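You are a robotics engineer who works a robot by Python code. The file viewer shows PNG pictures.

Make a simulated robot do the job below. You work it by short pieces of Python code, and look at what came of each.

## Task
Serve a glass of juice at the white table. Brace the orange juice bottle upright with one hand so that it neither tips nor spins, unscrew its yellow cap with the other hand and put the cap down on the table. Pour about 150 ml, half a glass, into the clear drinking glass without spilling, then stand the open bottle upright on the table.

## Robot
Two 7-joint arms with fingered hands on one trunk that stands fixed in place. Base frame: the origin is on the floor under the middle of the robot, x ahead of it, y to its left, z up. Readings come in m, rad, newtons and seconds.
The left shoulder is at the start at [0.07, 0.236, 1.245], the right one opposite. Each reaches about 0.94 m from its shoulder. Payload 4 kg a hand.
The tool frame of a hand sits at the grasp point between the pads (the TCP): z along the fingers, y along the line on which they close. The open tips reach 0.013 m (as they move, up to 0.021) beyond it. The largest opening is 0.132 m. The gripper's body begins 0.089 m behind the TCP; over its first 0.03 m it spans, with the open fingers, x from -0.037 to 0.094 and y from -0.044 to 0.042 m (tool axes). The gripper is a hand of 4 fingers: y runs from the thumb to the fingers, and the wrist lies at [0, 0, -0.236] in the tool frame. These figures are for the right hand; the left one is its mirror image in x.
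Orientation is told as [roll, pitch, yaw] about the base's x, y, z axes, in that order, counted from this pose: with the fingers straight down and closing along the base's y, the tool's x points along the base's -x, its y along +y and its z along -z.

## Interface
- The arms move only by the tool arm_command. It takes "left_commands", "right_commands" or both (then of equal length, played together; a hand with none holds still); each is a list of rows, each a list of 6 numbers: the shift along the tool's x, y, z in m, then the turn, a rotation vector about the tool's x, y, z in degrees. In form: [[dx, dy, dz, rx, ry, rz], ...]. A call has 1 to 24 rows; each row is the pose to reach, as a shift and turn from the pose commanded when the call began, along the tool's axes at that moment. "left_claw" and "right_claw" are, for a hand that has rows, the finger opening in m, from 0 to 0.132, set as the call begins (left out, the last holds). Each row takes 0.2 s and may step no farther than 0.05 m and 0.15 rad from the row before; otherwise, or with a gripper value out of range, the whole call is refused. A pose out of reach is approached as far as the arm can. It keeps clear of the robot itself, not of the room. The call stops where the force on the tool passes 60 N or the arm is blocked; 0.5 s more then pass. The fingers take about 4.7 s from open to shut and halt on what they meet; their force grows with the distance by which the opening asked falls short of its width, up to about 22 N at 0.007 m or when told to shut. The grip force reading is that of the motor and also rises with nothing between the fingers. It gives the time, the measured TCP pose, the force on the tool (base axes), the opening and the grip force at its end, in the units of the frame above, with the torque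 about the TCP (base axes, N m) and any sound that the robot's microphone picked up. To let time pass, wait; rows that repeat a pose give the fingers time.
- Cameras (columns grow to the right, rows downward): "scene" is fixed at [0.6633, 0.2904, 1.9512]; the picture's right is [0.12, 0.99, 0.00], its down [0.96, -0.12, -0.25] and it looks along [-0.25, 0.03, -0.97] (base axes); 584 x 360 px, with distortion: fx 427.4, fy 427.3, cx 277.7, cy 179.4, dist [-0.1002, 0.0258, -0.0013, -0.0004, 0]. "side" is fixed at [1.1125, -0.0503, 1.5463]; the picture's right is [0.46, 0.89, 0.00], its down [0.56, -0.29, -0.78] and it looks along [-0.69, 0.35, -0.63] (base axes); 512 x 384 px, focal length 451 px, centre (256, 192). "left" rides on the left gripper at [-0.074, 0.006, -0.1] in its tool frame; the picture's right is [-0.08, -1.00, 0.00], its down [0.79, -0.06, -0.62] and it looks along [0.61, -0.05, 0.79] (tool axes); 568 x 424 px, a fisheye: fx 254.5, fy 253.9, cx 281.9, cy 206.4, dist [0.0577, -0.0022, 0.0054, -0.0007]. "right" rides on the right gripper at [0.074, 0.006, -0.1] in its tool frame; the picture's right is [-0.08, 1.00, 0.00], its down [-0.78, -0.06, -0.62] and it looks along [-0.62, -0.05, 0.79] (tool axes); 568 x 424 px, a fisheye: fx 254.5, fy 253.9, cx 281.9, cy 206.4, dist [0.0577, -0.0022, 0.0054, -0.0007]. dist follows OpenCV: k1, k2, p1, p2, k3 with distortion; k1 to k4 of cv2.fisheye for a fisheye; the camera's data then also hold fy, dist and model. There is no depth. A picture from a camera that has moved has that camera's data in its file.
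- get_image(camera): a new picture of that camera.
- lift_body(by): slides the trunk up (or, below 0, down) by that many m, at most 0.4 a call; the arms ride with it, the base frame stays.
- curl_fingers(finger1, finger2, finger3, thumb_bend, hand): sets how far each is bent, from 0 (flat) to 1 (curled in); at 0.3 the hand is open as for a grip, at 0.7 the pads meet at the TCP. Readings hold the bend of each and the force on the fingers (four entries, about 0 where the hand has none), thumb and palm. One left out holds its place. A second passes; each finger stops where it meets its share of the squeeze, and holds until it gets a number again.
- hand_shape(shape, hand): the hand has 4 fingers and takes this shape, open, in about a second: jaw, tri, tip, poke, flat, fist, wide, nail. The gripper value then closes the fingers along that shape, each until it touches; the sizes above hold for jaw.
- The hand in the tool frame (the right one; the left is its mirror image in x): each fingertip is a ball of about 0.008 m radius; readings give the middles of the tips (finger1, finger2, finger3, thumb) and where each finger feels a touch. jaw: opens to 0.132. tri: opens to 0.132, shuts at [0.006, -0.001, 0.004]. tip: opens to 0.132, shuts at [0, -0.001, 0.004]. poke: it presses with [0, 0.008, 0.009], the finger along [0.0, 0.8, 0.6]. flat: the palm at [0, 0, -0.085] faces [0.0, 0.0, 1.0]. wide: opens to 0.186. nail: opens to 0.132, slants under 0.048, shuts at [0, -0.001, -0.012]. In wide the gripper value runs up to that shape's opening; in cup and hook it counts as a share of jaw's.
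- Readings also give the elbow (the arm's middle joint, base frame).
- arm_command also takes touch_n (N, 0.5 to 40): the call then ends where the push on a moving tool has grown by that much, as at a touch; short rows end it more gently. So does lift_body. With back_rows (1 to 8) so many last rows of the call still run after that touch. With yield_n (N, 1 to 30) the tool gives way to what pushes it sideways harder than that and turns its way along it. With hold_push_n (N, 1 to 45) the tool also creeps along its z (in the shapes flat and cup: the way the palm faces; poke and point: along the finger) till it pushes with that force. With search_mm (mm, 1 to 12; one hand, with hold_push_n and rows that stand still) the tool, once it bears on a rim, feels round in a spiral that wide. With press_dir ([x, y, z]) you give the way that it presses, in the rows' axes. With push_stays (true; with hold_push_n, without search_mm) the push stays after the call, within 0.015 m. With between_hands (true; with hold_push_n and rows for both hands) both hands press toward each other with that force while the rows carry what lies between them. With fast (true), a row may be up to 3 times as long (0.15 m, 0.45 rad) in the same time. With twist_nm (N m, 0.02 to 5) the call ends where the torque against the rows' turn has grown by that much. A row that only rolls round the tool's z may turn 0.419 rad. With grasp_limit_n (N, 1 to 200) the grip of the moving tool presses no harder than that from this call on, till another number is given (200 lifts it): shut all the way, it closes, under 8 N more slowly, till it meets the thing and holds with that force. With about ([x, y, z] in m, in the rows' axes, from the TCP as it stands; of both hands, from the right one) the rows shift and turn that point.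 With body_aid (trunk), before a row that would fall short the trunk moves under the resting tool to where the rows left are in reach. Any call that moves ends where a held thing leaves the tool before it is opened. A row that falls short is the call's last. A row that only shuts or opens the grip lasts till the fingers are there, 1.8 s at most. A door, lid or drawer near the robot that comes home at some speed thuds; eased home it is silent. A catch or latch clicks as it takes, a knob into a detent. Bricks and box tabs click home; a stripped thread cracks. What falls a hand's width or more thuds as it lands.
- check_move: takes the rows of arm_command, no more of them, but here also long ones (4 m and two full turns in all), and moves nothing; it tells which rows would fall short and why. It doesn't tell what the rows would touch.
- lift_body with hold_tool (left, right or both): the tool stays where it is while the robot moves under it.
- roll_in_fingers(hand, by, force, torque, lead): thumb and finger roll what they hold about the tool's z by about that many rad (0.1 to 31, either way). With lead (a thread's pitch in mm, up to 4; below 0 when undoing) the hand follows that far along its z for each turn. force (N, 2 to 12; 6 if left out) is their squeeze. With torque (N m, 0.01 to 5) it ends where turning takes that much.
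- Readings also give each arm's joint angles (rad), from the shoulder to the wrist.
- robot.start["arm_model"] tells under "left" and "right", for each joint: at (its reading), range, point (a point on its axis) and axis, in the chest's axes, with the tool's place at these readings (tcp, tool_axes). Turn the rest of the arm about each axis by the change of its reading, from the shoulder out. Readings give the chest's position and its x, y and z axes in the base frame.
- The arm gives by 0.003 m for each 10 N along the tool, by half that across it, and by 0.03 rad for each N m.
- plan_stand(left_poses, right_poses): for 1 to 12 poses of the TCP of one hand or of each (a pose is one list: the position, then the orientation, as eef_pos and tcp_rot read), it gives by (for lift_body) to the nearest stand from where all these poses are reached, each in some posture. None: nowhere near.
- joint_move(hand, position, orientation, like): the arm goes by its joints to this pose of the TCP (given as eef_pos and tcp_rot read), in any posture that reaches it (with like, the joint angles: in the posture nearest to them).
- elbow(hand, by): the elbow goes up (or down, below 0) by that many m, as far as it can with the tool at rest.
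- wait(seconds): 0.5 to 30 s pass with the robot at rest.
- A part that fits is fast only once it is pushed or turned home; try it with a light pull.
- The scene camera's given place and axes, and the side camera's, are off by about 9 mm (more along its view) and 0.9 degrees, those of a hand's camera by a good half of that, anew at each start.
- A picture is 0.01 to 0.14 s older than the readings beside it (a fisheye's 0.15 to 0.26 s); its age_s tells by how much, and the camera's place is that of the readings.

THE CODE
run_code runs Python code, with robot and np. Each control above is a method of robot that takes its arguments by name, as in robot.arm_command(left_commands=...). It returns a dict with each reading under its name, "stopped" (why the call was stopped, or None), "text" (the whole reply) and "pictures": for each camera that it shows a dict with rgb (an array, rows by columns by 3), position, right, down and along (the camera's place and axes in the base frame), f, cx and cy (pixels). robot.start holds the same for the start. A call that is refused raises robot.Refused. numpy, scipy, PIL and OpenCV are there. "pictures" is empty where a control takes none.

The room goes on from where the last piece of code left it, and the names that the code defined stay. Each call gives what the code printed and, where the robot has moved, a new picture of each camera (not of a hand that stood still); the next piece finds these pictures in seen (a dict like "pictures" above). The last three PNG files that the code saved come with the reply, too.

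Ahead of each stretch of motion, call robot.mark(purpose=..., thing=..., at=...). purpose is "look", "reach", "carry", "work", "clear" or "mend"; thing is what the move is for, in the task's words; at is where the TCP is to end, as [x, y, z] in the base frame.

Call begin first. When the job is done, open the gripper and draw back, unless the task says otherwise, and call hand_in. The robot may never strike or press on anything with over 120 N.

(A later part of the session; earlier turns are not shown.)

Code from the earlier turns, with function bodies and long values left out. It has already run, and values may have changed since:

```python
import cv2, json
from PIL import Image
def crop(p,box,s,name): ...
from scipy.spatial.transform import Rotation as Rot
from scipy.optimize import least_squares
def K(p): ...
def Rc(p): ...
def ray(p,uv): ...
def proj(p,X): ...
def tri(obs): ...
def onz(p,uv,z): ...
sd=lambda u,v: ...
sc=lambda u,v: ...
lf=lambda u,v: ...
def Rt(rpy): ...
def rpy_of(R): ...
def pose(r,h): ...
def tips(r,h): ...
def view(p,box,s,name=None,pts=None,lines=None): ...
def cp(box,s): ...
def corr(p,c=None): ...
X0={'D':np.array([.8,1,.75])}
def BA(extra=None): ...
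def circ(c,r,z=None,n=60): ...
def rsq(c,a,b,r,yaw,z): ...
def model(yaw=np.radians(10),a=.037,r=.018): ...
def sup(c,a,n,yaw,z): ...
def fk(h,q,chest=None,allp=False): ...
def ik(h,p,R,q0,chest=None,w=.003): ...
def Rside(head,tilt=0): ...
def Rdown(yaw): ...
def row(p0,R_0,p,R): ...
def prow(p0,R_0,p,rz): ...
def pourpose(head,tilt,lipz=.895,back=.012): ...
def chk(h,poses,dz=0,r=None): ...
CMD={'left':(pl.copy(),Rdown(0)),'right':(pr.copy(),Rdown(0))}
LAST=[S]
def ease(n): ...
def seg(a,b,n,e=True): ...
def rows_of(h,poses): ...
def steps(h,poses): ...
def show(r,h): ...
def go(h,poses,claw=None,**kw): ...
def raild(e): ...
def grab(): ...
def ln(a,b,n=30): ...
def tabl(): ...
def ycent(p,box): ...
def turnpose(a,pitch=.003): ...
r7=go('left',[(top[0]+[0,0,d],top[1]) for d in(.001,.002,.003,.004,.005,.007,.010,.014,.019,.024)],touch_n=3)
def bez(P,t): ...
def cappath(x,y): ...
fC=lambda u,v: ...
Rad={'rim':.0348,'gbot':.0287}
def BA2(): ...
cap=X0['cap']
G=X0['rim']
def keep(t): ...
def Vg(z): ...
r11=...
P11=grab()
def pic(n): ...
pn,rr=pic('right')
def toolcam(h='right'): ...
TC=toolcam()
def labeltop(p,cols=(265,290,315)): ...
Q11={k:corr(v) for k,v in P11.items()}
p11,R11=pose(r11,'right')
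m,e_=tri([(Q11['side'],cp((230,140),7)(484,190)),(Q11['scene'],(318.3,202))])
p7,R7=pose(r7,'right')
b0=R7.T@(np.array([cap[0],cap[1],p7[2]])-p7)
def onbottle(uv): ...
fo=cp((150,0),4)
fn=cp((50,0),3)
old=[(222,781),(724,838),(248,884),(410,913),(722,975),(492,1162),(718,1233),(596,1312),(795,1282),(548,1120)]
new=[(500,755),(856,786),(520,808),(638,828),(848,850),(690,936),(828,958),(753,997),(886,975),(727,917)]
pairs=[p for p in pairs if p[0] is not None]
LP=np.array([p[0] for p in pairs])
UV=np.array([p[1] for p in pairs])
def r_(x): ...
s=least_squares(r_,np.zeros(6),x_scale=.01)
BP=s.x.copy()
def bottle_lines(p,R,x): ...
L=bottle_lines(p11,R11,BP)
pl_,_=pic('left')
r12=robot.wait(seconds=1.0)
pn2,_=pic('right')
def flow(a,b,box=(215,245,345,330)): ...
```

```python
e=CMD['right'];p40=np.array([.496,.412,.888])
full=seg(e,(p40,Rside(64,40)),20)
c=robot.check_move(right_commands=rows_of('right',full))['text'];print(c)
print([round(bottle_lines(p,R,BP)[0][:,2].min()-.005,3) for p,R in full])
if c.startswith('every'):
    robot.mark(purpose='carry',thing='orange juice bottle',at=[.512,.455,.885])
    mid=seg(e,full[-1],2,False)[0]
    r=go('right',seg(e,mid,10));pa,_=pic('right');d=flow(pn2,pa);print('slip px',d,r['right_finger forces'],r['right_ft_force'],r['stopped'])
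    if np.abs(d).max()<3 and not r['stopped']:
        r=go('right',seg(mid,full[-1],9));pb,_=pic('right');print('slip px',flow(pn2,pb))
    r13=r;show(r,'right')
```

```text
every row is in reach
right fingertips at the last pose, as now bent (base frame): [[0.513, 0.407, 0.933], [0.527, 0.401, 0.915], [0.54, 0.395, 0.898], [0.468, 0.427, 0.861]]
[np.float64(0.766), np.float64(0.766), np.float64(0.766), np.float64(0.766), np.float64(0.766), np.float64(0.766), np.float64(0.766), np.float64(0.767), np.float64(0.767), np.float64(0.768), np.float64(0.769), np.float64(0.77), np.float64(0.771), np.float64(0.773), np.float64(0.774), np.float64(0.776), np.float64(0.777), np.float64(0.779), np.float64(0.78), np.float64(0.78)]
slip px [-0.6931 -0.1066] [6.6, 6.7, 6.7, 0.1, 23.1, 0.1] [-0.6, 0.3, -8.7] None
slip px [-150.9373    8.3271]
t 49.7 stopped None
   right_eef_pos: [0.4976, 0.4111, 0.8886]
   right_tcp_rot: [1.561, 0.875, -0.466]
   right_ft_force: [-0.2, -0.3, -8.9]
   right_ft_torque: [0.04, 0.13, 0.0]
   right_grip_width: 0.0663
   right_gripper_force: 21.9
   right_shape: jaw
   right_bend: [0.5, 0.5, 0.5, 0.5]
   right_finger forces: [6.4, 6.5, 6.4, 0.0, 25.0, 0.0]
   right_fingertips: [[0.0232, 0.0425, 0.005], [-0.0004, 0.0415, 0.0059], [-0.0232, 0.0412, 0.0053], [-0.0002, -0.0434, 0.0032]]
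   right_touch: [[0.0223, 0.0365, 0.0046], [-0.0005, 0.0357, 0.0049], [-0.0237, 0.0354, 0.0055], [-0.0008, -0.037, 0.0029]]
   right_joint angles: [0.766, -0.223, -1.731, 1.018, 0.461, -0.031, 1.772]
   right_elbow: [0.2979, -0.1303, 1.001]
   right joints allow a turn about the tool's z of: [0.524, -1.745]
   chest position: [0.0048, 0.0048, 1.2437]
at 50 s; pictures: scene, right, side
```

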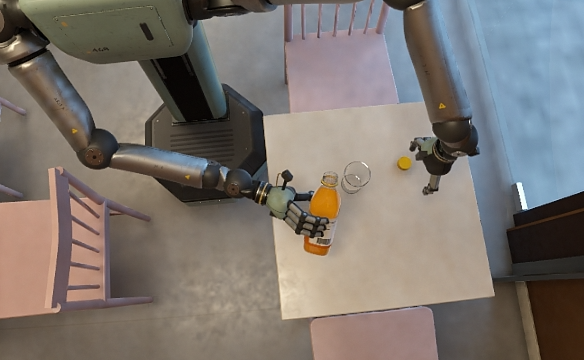

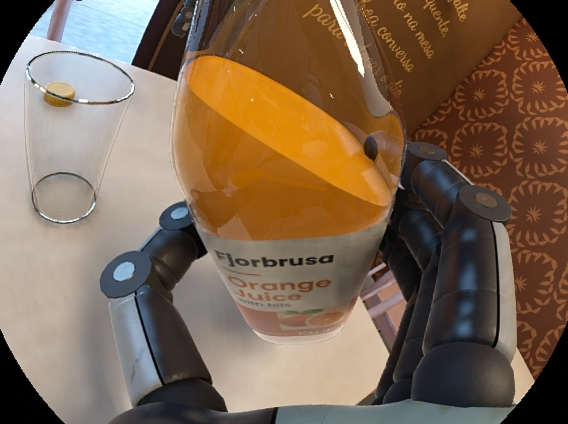

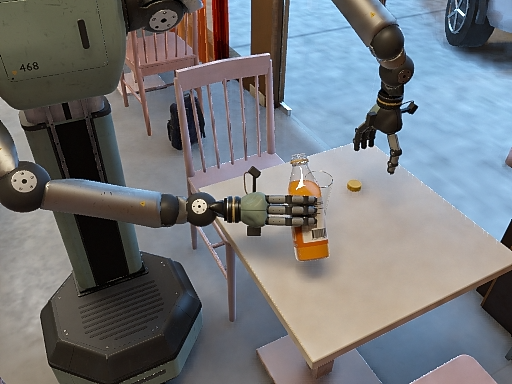

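```python
P13=grab();Q13={k:corr(v) for k,v in P13.items()}
def gray(p): return cv2.cvtColor(np.array(p['rgb']).astype(np.uint8),cv2.COLOR_RGB2GRAY)
TPL=gray(pn2)[247:272,222:340]
def slip(p):
    m_=cv2.matchTemplate(gray(p)[200:330,180:390],TPL,cv2.TM_CCOEFF_NORMED);_,v,_,l=cv2.minMaxLoc(m_);return (l[0]+180-222,l[1]+200-247,round(v,2))
print(slip(pa),slip(P13['right']))
p13,R13=pose(r13,'right');L=bottle_lines(p13,R13,BP)+[circ(G,Rad['rim']),circ(X0['gbot'],Rad['gbot'])]
view(Q13['side'],(250,140,350,270),8,'b.png',None,L);view(Q13['scene'],(280,150,380,260),9,'a.png',None,L);view(Q13['right'],(0,0,430,360),3,'c.png',None,L)
mT=np.array([.1235,.001,-.021]);lipT=mT+[0,-.0165,0]
def pourpose(head,tilt,lipz=.892,back=.010):
    R=Rside(head,tilt);a=np.radians(head+98);d=np.array([np.cos(a),np.sin(a),0])
    return np.array([G[0],G[1],lipz])-back*d-R@lipT,R
for head in(54,60,66):
    ps=[pourpose(head,*x) for x in[(55,.935,.016),(65,.908,.012),(72,.894),(78,.892),(86,.89)]];print(head,ps[0][0],ps[3][0])
    for dz in(0,-.08,-.12,-.16,-.2):
        print('  ',dz,chk('right',ps,dz,r13)[:130])
```

```text
(-1, 0, 0.94) (-2, 0, 0.93)
54 [0.505  0.4571 0.8769] [0.511  0.4517 0.8815]
   0 right hand would fall short: row 1, 2, 3, 4, 5 (row 1: the arm would meet the robot's body; short by 0.04 m and 0.262 rad; the las
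   -0.08 right hand would fall short: row 1, 2, 3, 4, 5 (row 1: the arm would meet the robot's body; short by 0.051 m and 0.192 rad; the la
   -0.12 right hand would fall short: row 1, 2, 3, 4 (row 1: the arm would meet the robot's body; short by 0.039 m and 0.105 rad; another p
   -0.16 every row is in reach
   -0.2 every row is in reach
60 [0.5101 0.4695 0.8769] [0.5166 0.4648 0.8815]
   0 right hand would fall short: row 1, 2, 3, 4, 5 (row 1: the arm would meet the robot's body; short by 0.051 m and 0.227 rad; the la
   -0.08 right hand would fall short: row 1, 2, 3, 4, 5 (row 1: the arm would meet the robot's body; short by 0.057 m and 0.175 rad; the la
   -0.12 right hand would fall short: row 1, 2, 3 (row 1: the arm would meet the robot's body; short by 0.031 m and 0.07 rad; another postu
   -0.16 every row is in reach
   -0.2 every row is in reach
66 [0.5139 0.4824 0.8769] [0.5209 0.4783 0.8815]
   0 right hand would fall short: row 1, 2, 3, 4, 5 (row 1: the arm would meet the robot's body; short by 0.063 m and 0.227 rad; the la
   -0.08 right hand would fall short: row 1, 2, 3, 4, 5 (row 1: the arm would meet the robot's body; short by 0.067 m and 0.175 rad; the la
   -0.12 right hand would fall short: row 1, 2, 3, 4 (row 1: the arm would meet the robot's body; short by 0.043 m and 0.087 rad; another p
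   -0.16 every row is in reach
   -0.2 every row is in reach
at 50 s; pictures: scene, side, b.png, a.png, c.png
```

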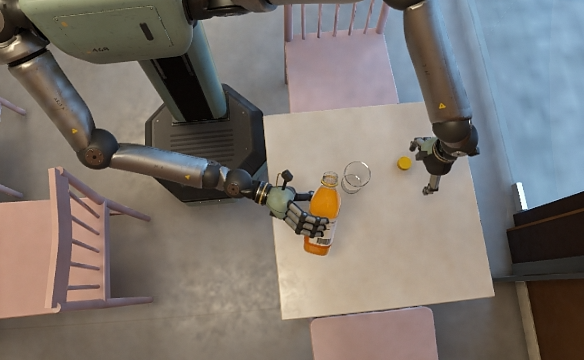

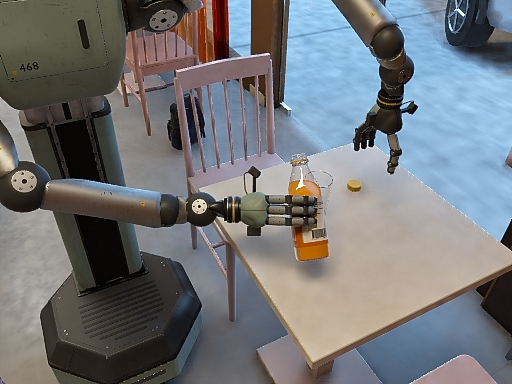

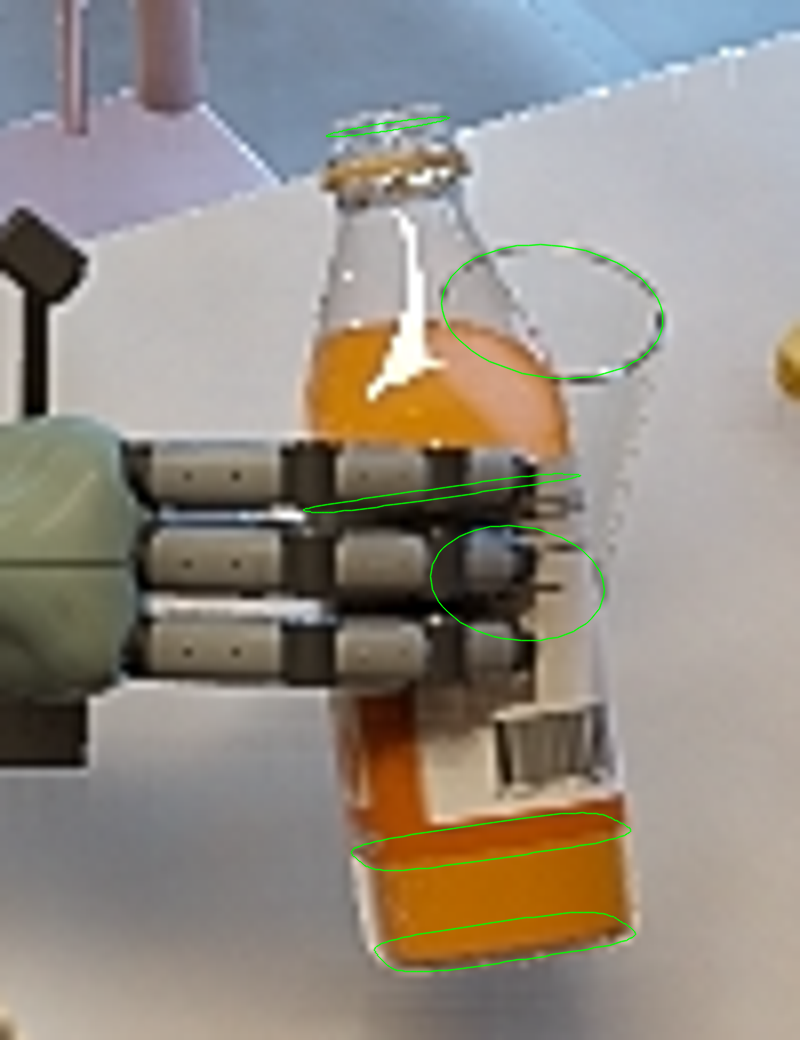

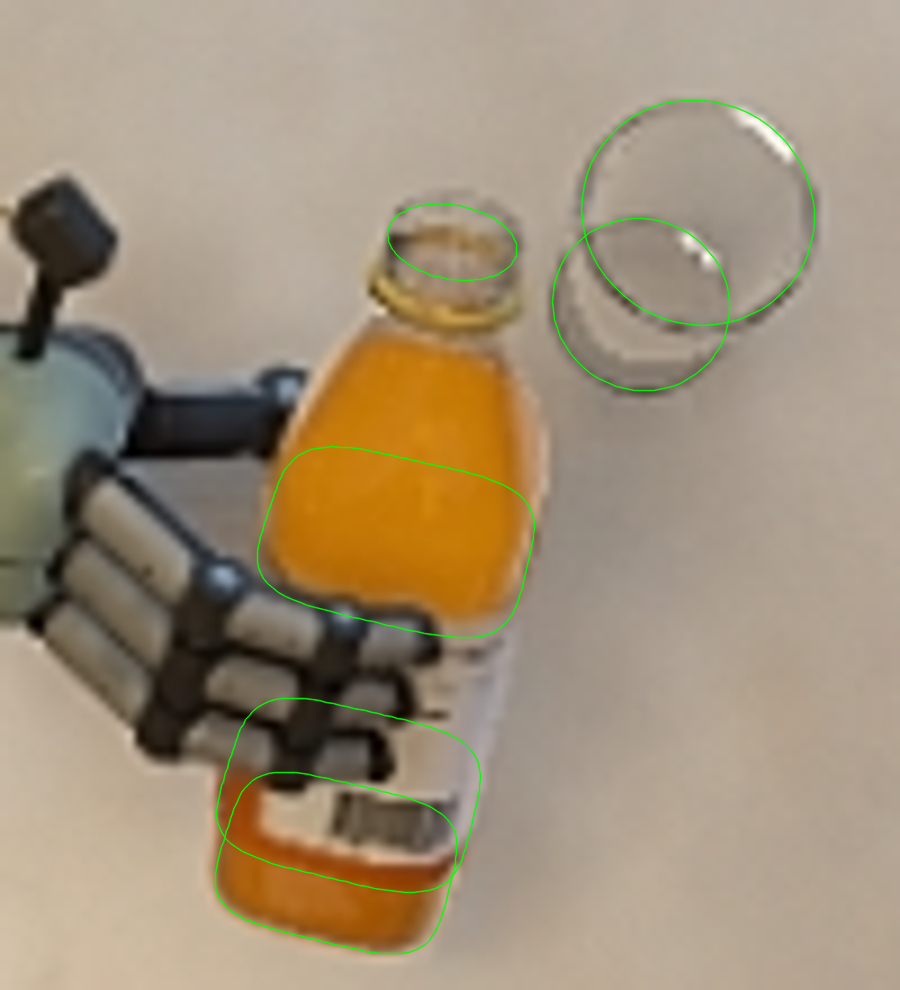

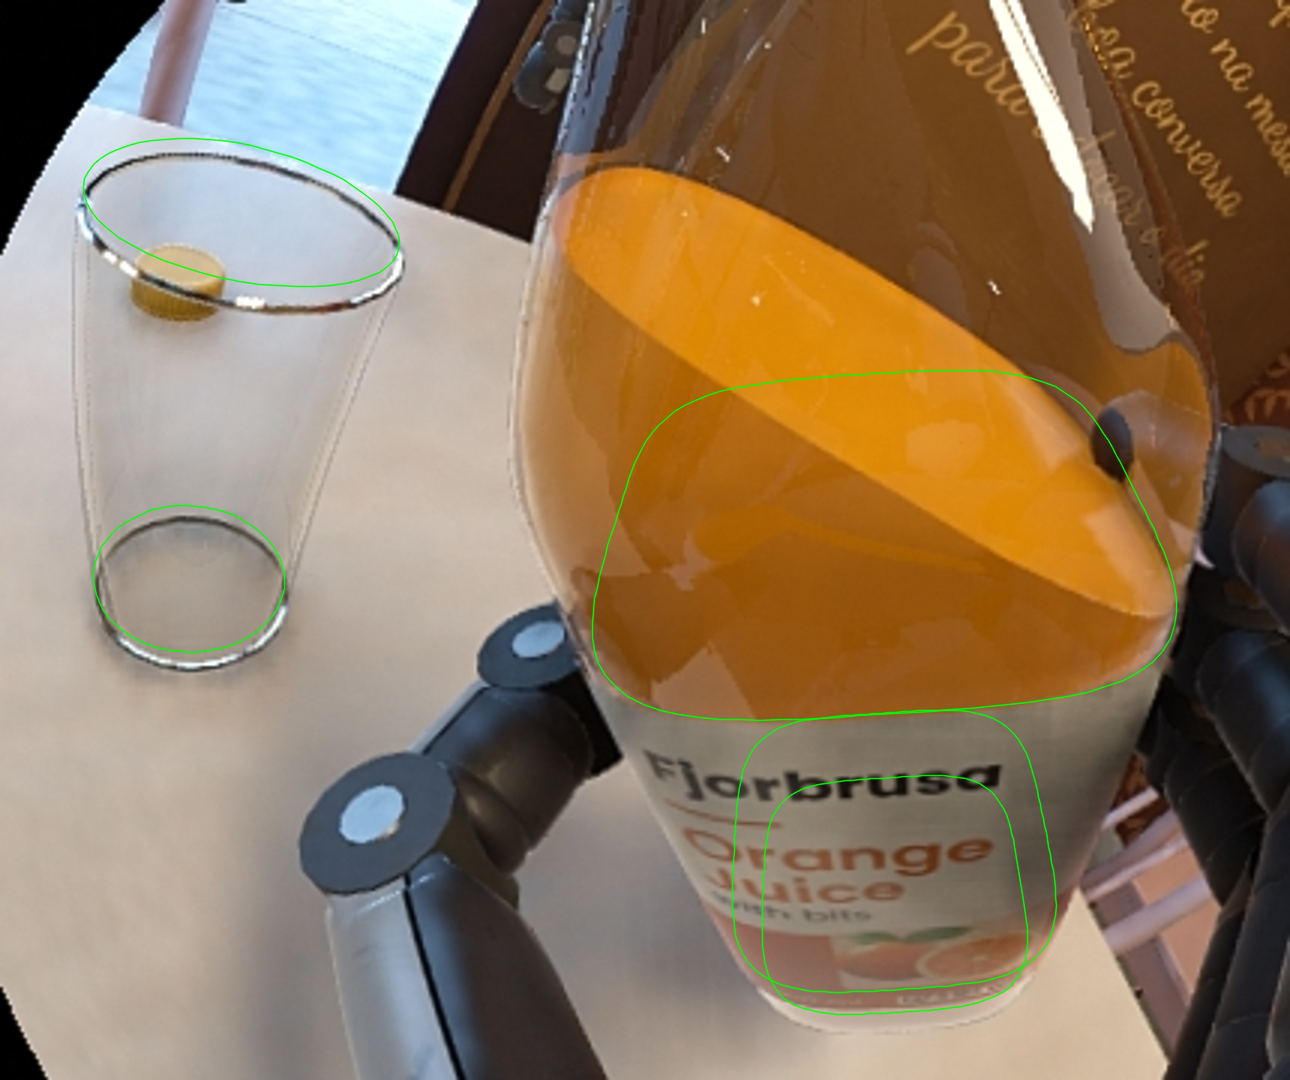

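```python
robot.mark(purpose='carry',thing='orange juice bottle',at=[.514,.468,.882])
r14=robot.lift_body(by=-.2,hold_tool='both');LAST[0]=r14;show(r14,'right');print(r14['left_eef_pos'],r14['left_tcp_rot'],r14['left_elbow'])
pa,_=pic('right');print(slip(pa))
print(CMD['right'][0],np.degrees(Rot.from_matrix(CMD['right'][1].T@pose(r14,'right')[1]).as_rotvec()))
```

```text
t 53.3 stopped None
   right_eef_pos: [0.4952, 0.4098, 0.8884]
   right_tcp_rot: [1.563, 0.875, -0.465]
   right_ft_force: [-0.7, 0.2, -9.4]
   right_ft_torque: [0.07, 0.13, 0.03]
   right_grip_width: 0.0663
   right_gripper_force: 21.7
   right_shape: jaw
   right_bend: [0.5, 0.5, 0.5, 0.5]
   right_finger forces: [6.3, 6.2, 6.4, 0.1, 25.0, 0.0]
   right_fingertips: [[0.0225, 0.0409, 0.0053], [-0.0004, 0.0415, 0.0059], [-0.0232, 0.0412, 0.0053], [-0.0002, -0.0434, 0.0032]]
   right_touch: [[0.0224, 0.0366, 0.0059], [0.0005, 0.0356, 0.0048], [-0.0231, 0.0358, 0.0053], [0.0003, -0.0367, 0.0025]]
   right_joint angles: [1.031, -0.122, -1.534, 1.508, 0.218, -0.447, 1.836]
   right_elbow: [0.3628, -0.1604, 0.8728]
   chest position: [0.0049, 0.0033, 1.0466]
[0.3987, 0.6842, 0.8914] [0.001, 0.001, 1.501] [0.1589, 0.4866, 1.273]
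(-2, 0, 0.92)
[0.496 0.412 0.888] [-0.046  -0.4119  0.1354]
at 53 s; pictures: scene, side
```

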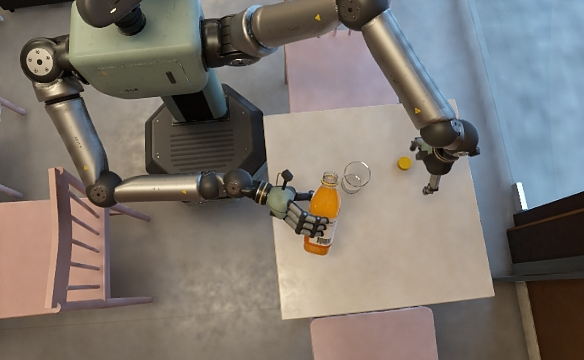

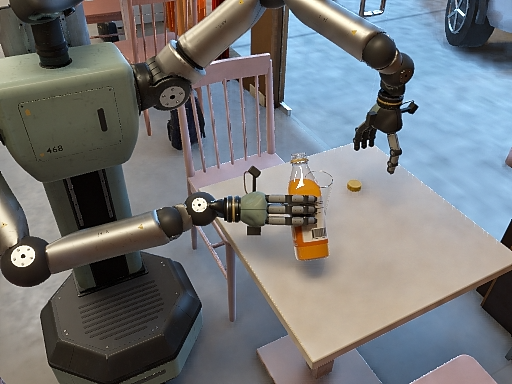

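```python
mT=np.array([.1245,.001,-.022]);lipT=mT+[0,-.0165,0];HEAD=60
def pp(t):
    return pourpose(HEAD,t,np.interp(t,[45,62,72,78,90],[.964,.920,.896,.891,.889]),np.interp(t,[45,62,72,90],[.03,.014,.010,.010]))
e=CMD['right'];tg=pp(62)
path=[(e[0]+(tg[0]-e[0])*t,Rside(64-4*t,40+22*t**1.3)) for t in ease(14)]
print(steps('right',path),[float(round(bottle_lines(p,R,BP)[0][:,2].min()-.005,3)) for p,R in path])
c=robot.check_move(right_commands=rows_of('right',path+[pp(t) for t in(66,70,74,78,82,86)]))['text'];print(c)
def look(r,name='a.png'):
    p,R=pose(r,'right');lip=p+R@lipT;print('lip-G',lip-G,'tilt',np.degrees(np.arctan2(R[2,1],R[2,0])))
    pl_,_=pic('left');ps,_=pic('scene');pr_,_=pic('right');print('slip',slip(pr_))
    L=[circ(G,Rad['rim'])];pts=[lip,[lip[0],lip[1],G[2]]]
    a=view(corr(pl_),(220,210,380,400),5,None,pts,L);b=view(corr(ps),(310,140,390,235),10,None,pts,L)
    Image.fromarray(np.concatenate([a,b],1)).save(name);return pl_,ps,pr_
if c.startswith('every'):
    robot.mark(purpose='work',thing='orange juice bottle',at=[float(v) for v in pp(78)[0]])
    r15=go('right',path);show(r15,'right');V15=look(r15)
```

```text
(np.float64(0.0058662837328350165), 0.04181924894571941) [0.78, 0.78, 0.78, 0.78, 0.78, 0.781, 0.782, 0.783, 0.784, 0.786, 0.788, 0.789, 0.79, 0.791]
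every row is in reach
right fingertips at the last pose, as now bent (base frame): [[0.503, 0.477, 0.939], [0.523, 0.466, 0.939], [0.543, 0.455, 0.937], [0.516, 0.467, 0.854]]
t 56.6 stopped None
   right_eef_pos: [0.5152, 0.4655, 0.877]
   right_tcp_rot: [1.564, 0.49, -0.529]
   right_ft_force: [-0.9, -0.2, -8.9]
   right_ft_torque: [0.1, 0.16, -0.02]
   right_grip_width: 0.0663
   right_gripper_force: 21.7
   right_shape: jaw
   right_bend: [0.5, 0.5, 0.5, 0.5]
   right_finger forces: [6.0, 6.0, 5.9, 0.0, 25.9, 0.0]
   right_fingertips: [[0.0225, 0.0409, 0.0053], [-0.0002, 0.0405, 0.0061], [-0.0228, 0.0412, 0.0061], [0.0006, -0.0436, 0.0037]]
   right_touch: [[0.0226, 0.0345, 0.0044], [-0.0005, 0.0348, 0.0046], [-0.023, 0.0351, 0.0052], [-0.0003, -0.0369, 0.0029]]
   right_joint angles: [1.126, -0.319, -1.669, 1.218, 0.316, -0.445, 1.602]
   right_elbow: [0.3581, -0.0967, 0.9034]
   right joints allow a turn about the tool's z of: [0.524, -5.061]
   chest position: [0.0039, 0.0044, 1.0469]
lip-G [ 0.0135 -0.0068  0.053 ] tilt 61.92451855396302
slip (-5, 0, 0.9)
at 57 s; pictures: scene, right, side, a.png
```

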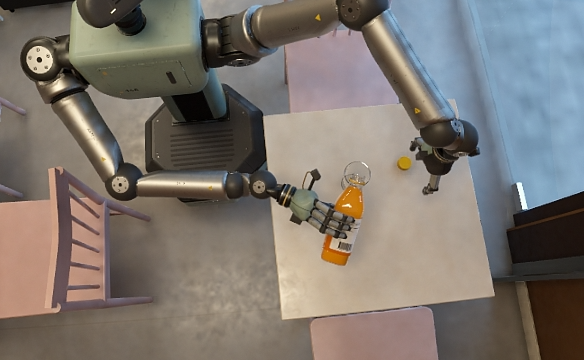

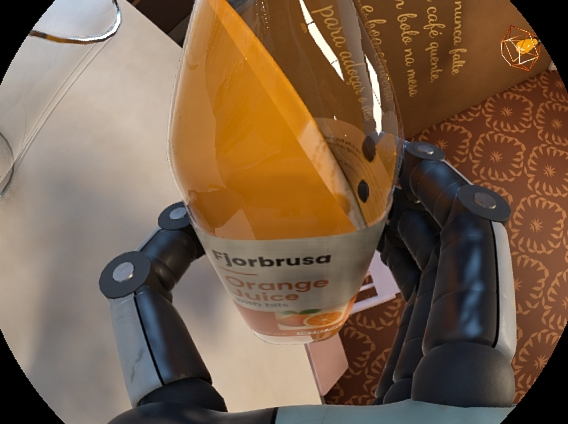

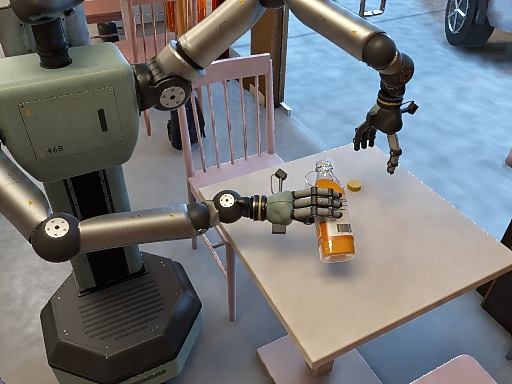

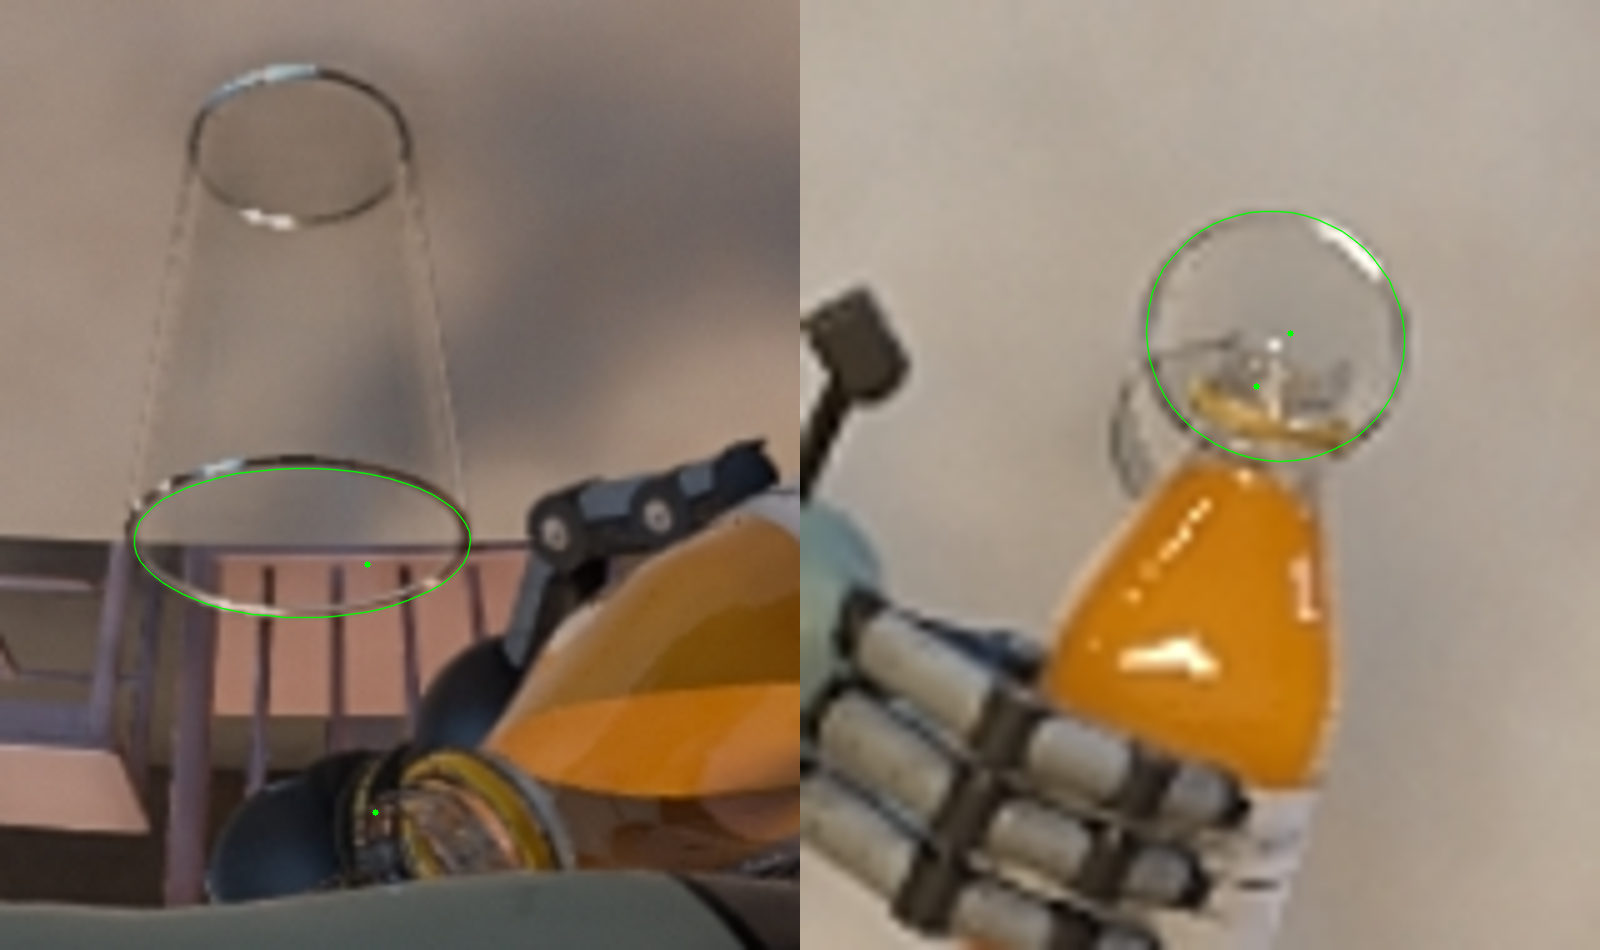

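```python
TILT=[62.]
def tilt_to(t,n):
    r=go('right',[pp(TILT[0]+(t-TILT[0])*s_) for s_ in ease(n)]);TILT[0]=t;return r
r16=tilt_to(74,11);print(r16['t'],r16['stopped'],r16['right_ft_force'],r16['right_finger forces']);V16=look(r16)
print([l for l in r16['text'].split('\n') if not l.startswith(('left','right'))])
```

```text
59.2 None [-0.3, 0.3, -10.0] [5.8, 5.7, 5.7, 0.0, 26.2, 0.0]
lip-G [ 0.0079 -0.006   0.0262] tilt 73.61340673761086
slip (-6, -1, 0.9)
['t: 59.2', 'trunk travel left (down, up): [-0.524, 0.416]', 'chest position: [0.0039, 0.0044, 1.0469]', 'chest axes: [[1.0, 0.0, -0.0038], [0.0, 1.0, -0.0037], [0.0038, 0.0037, 1.0]]']
at 61 s; pictures: scene, right, side, a.png
```

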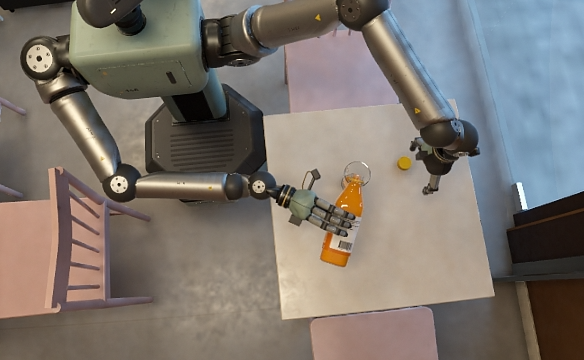

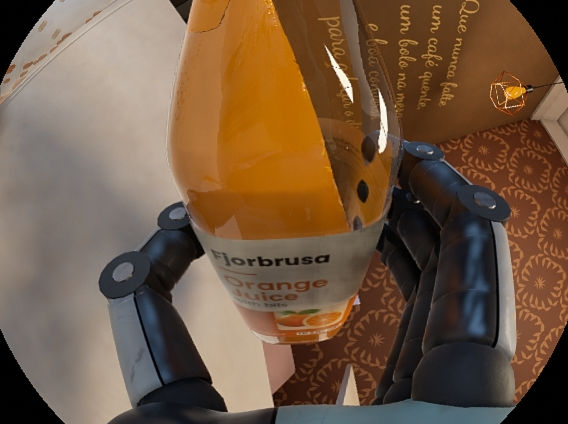

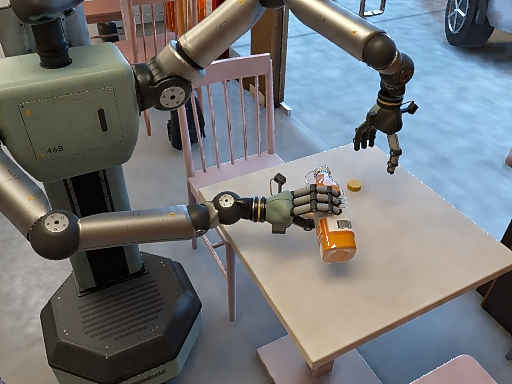

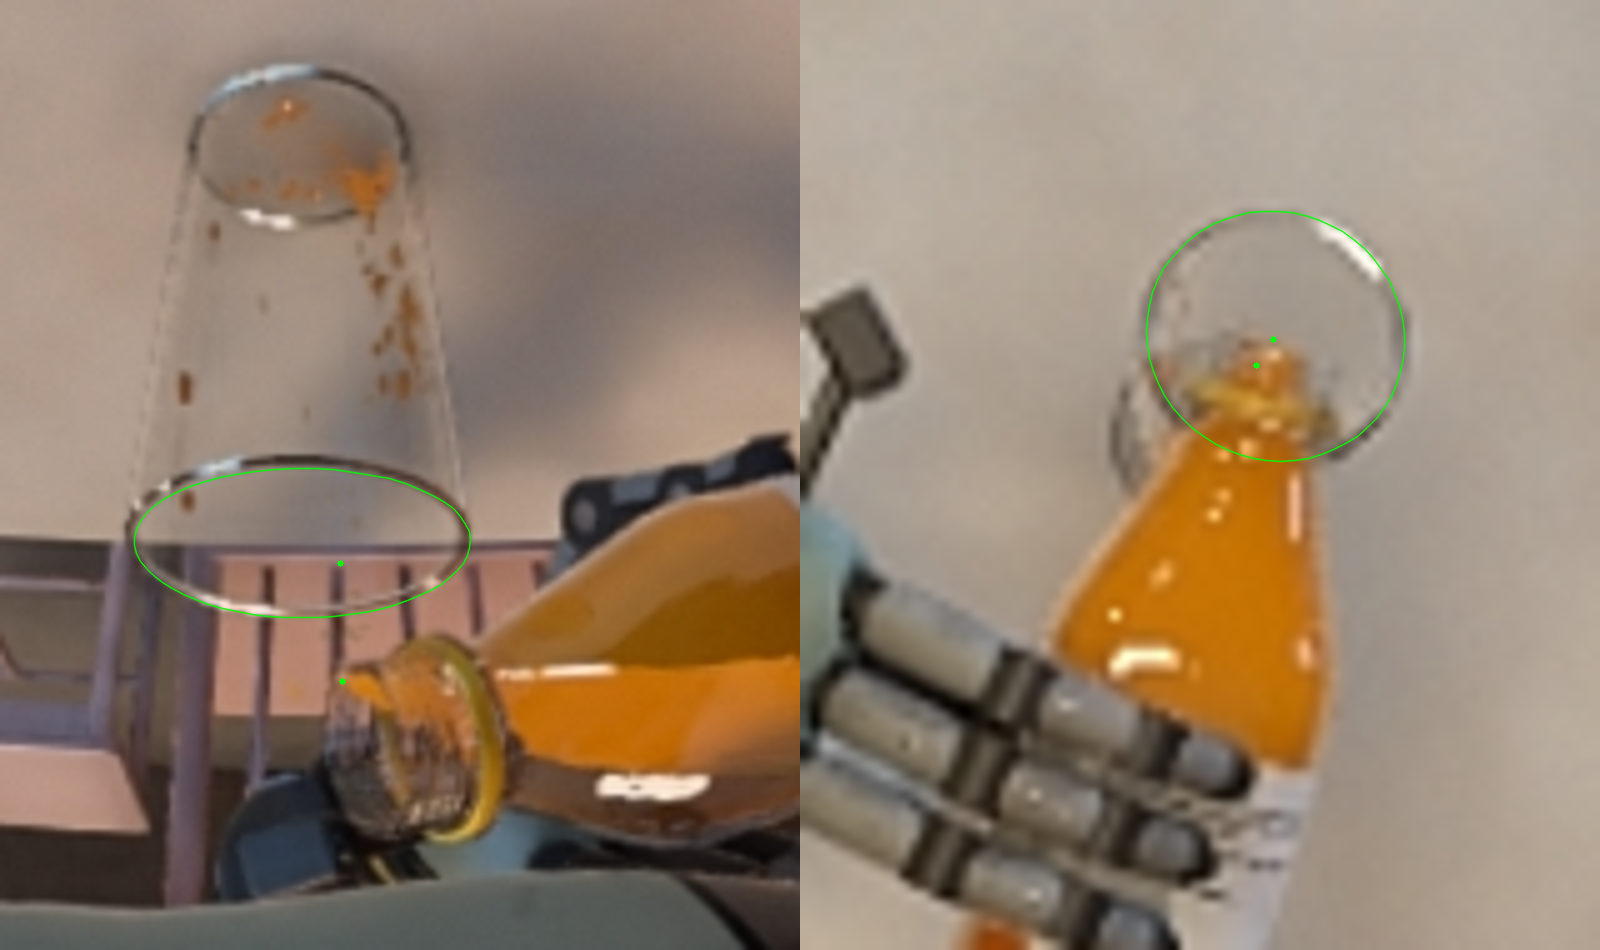

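```python
LC=corr(V16[0]);SH=np.array([-.8,-1.4]);rin=lambda z:.0272+.0513*(z-.7558)
ZS=np.arange(.757,.86,.001)
def hullmask(z):
    P=np.r_[proj(LC,circ(G,rin(.7558),.7558)),proj(LC,circ(G,rin(z),z))]+SH
    m_=np.zeros((424,568),np.uint8);cv2.fillConvexPoly(m_,cv2.convexHull((P*16).astype(np.int32)),1,shift=4);return m_[215:335,235:325]>0
HM=np.array([hullmask(z) for z in ZS])
def level(p):
    h=cv2.cvtColor(np.array(p['rgb']).astype(np.uint8)[215:335,235:325],cv2.COLOR_RGB2HSV)
    o=(h[...,0]>=8)&(h[...,0]<=25)&(h[...,1]>125)
    z=ZS[np.argmax((HM*(2*o.astype(np.int8)-1)).sum((1,2)))];return round(z,3),round(Vg(z))
r=tilt_to(79,5);frames=[]
for i in range(7):
    pl_,_=pic('left');z,v=level(pl_);frames.append(pl_);print(r['t'],z,v,r.get('right_mean force'))
    if v>135:
        r=tilt_to(64,6);print('tipped back');break
    if i<6: r=robot.wait(seconds=.5)
r17=r;V17=look(r17);print(level(V17[0]))
Image.fromarray(np.concatenate([view(f_,(240,215,330,385),3) for f_ in frames[:6]],1)).save('b.png')
```

```text
65.8 0.776 49 None
67.3 0.791 87 [0.09, -0.16, -8.53]
68.6 0.798 106 [0.33, 0.0, -8.75]
70.0 0.803 120 [-0.41, 0.13, -8.19]
71.5 0.805 125 [-0.16, 0.08, -8.12]
72.8 0.807 131 [0.02, -0.28, -7.87]
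74.2 0.809 136 [-0.43, -0.04, -7.97]
tipped back
lip-G [ 0.0117 -0.0063  0.0458] tilt 63.98719455202296
slip (-6, -1, 0.88)
(np.float64(0.81), 139)
at 78 s; pictures: scene, right, side, a.png, b.png
```

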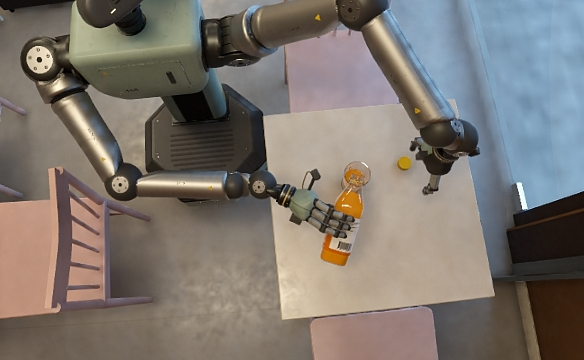

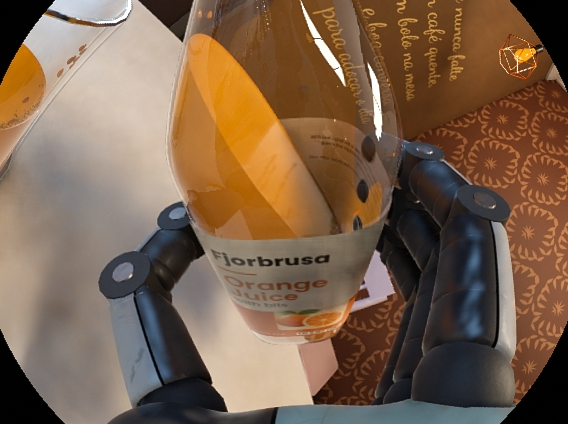

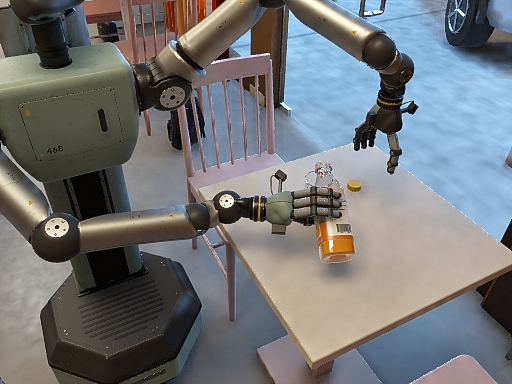

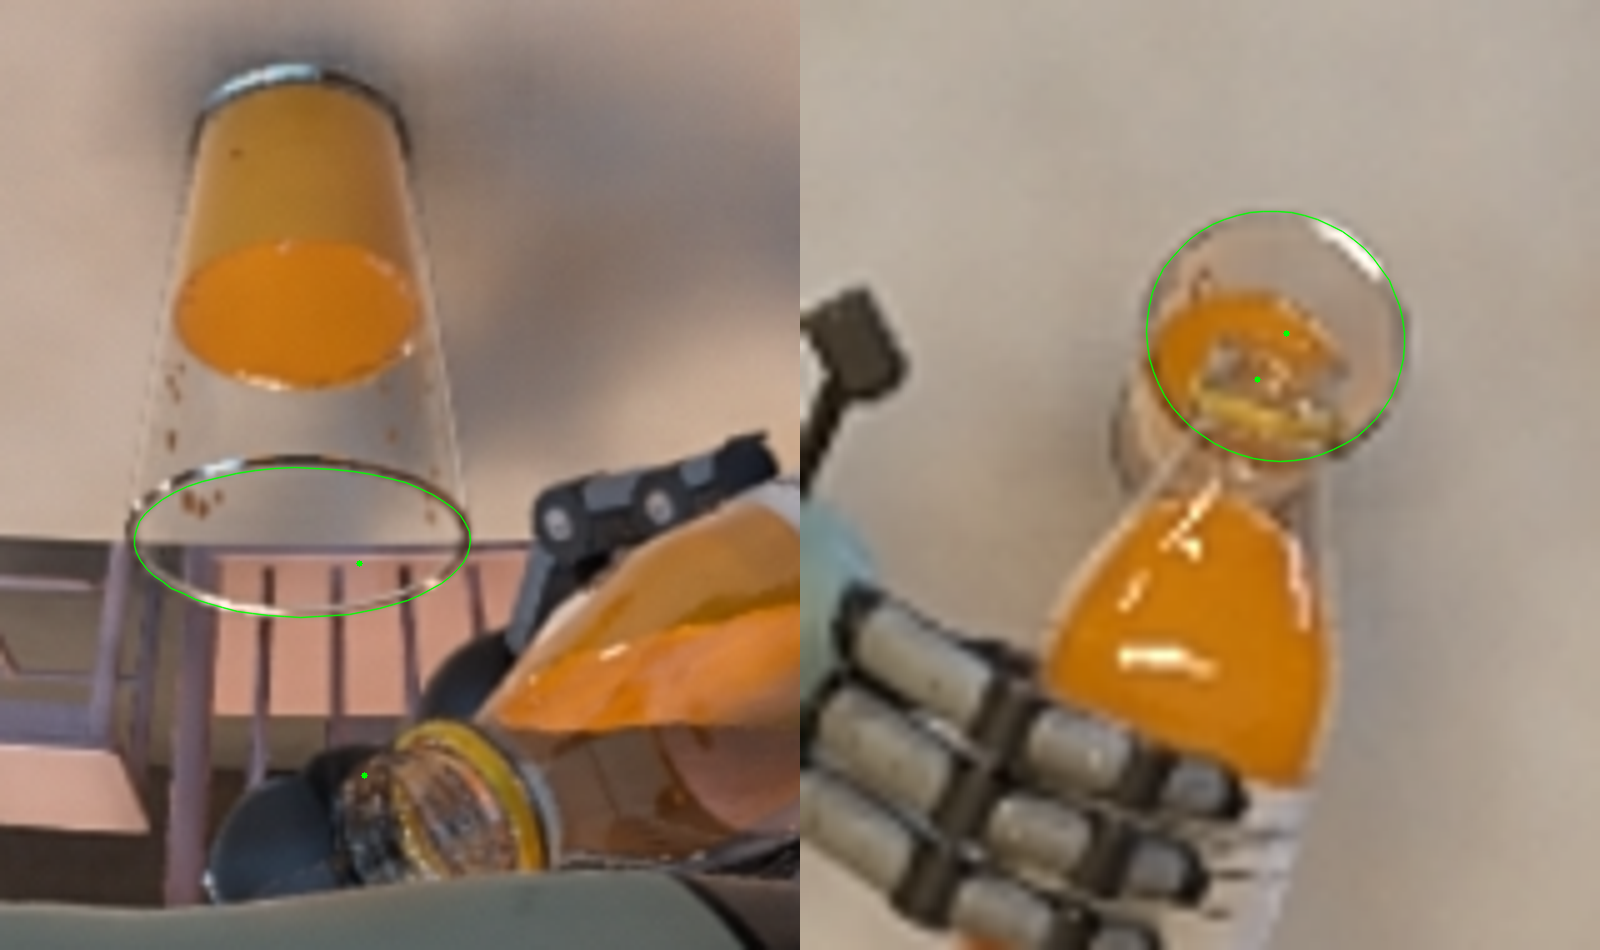

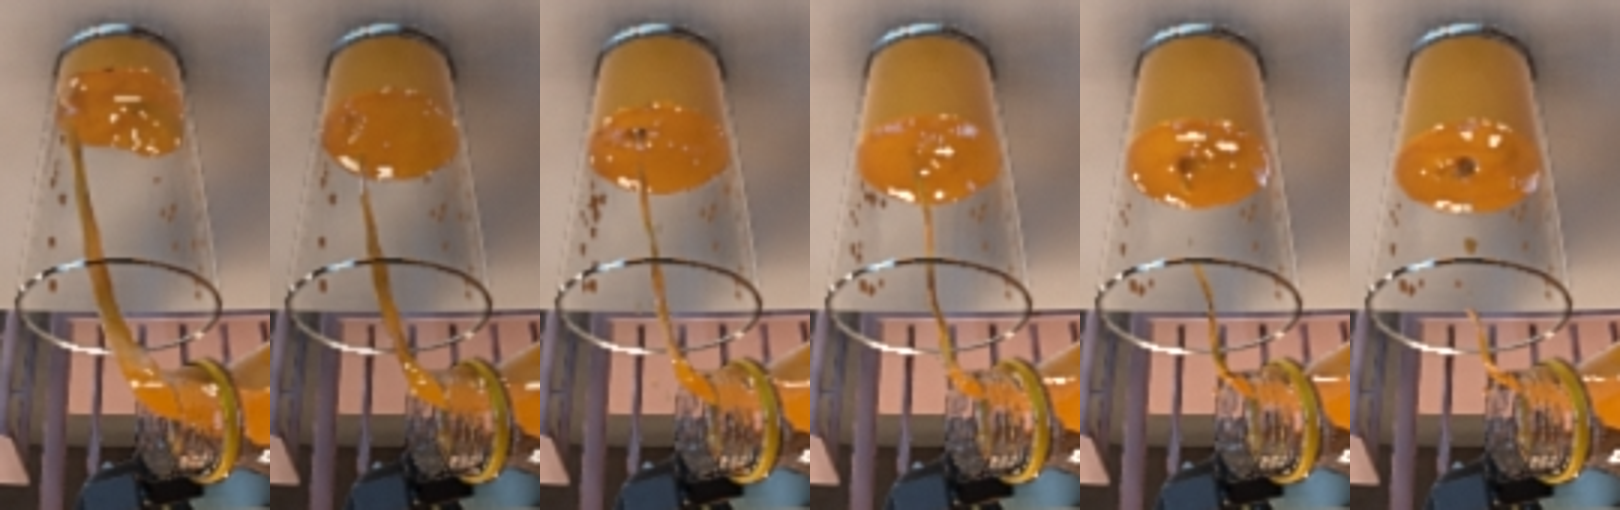

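```python
r18=robot.wait(seconds=3.0);print(r18['t'],r18['right_mean force'],r18['right_ft_torque'])
pl_,_=pic('left');pr_,_=pic('right');print(level(pl_))
view(pl_,(240,215,320,340),11,'a.png')
view(pr_,(0,0,430,360),3,'b.png')
```

```text
81.0 [0.0, -0.03, -7.99] [0.1, 0.18, 0.01]
(np.float64(0.81), 139)
at 81 s; pictures: scene, side, a.png, b.png
```

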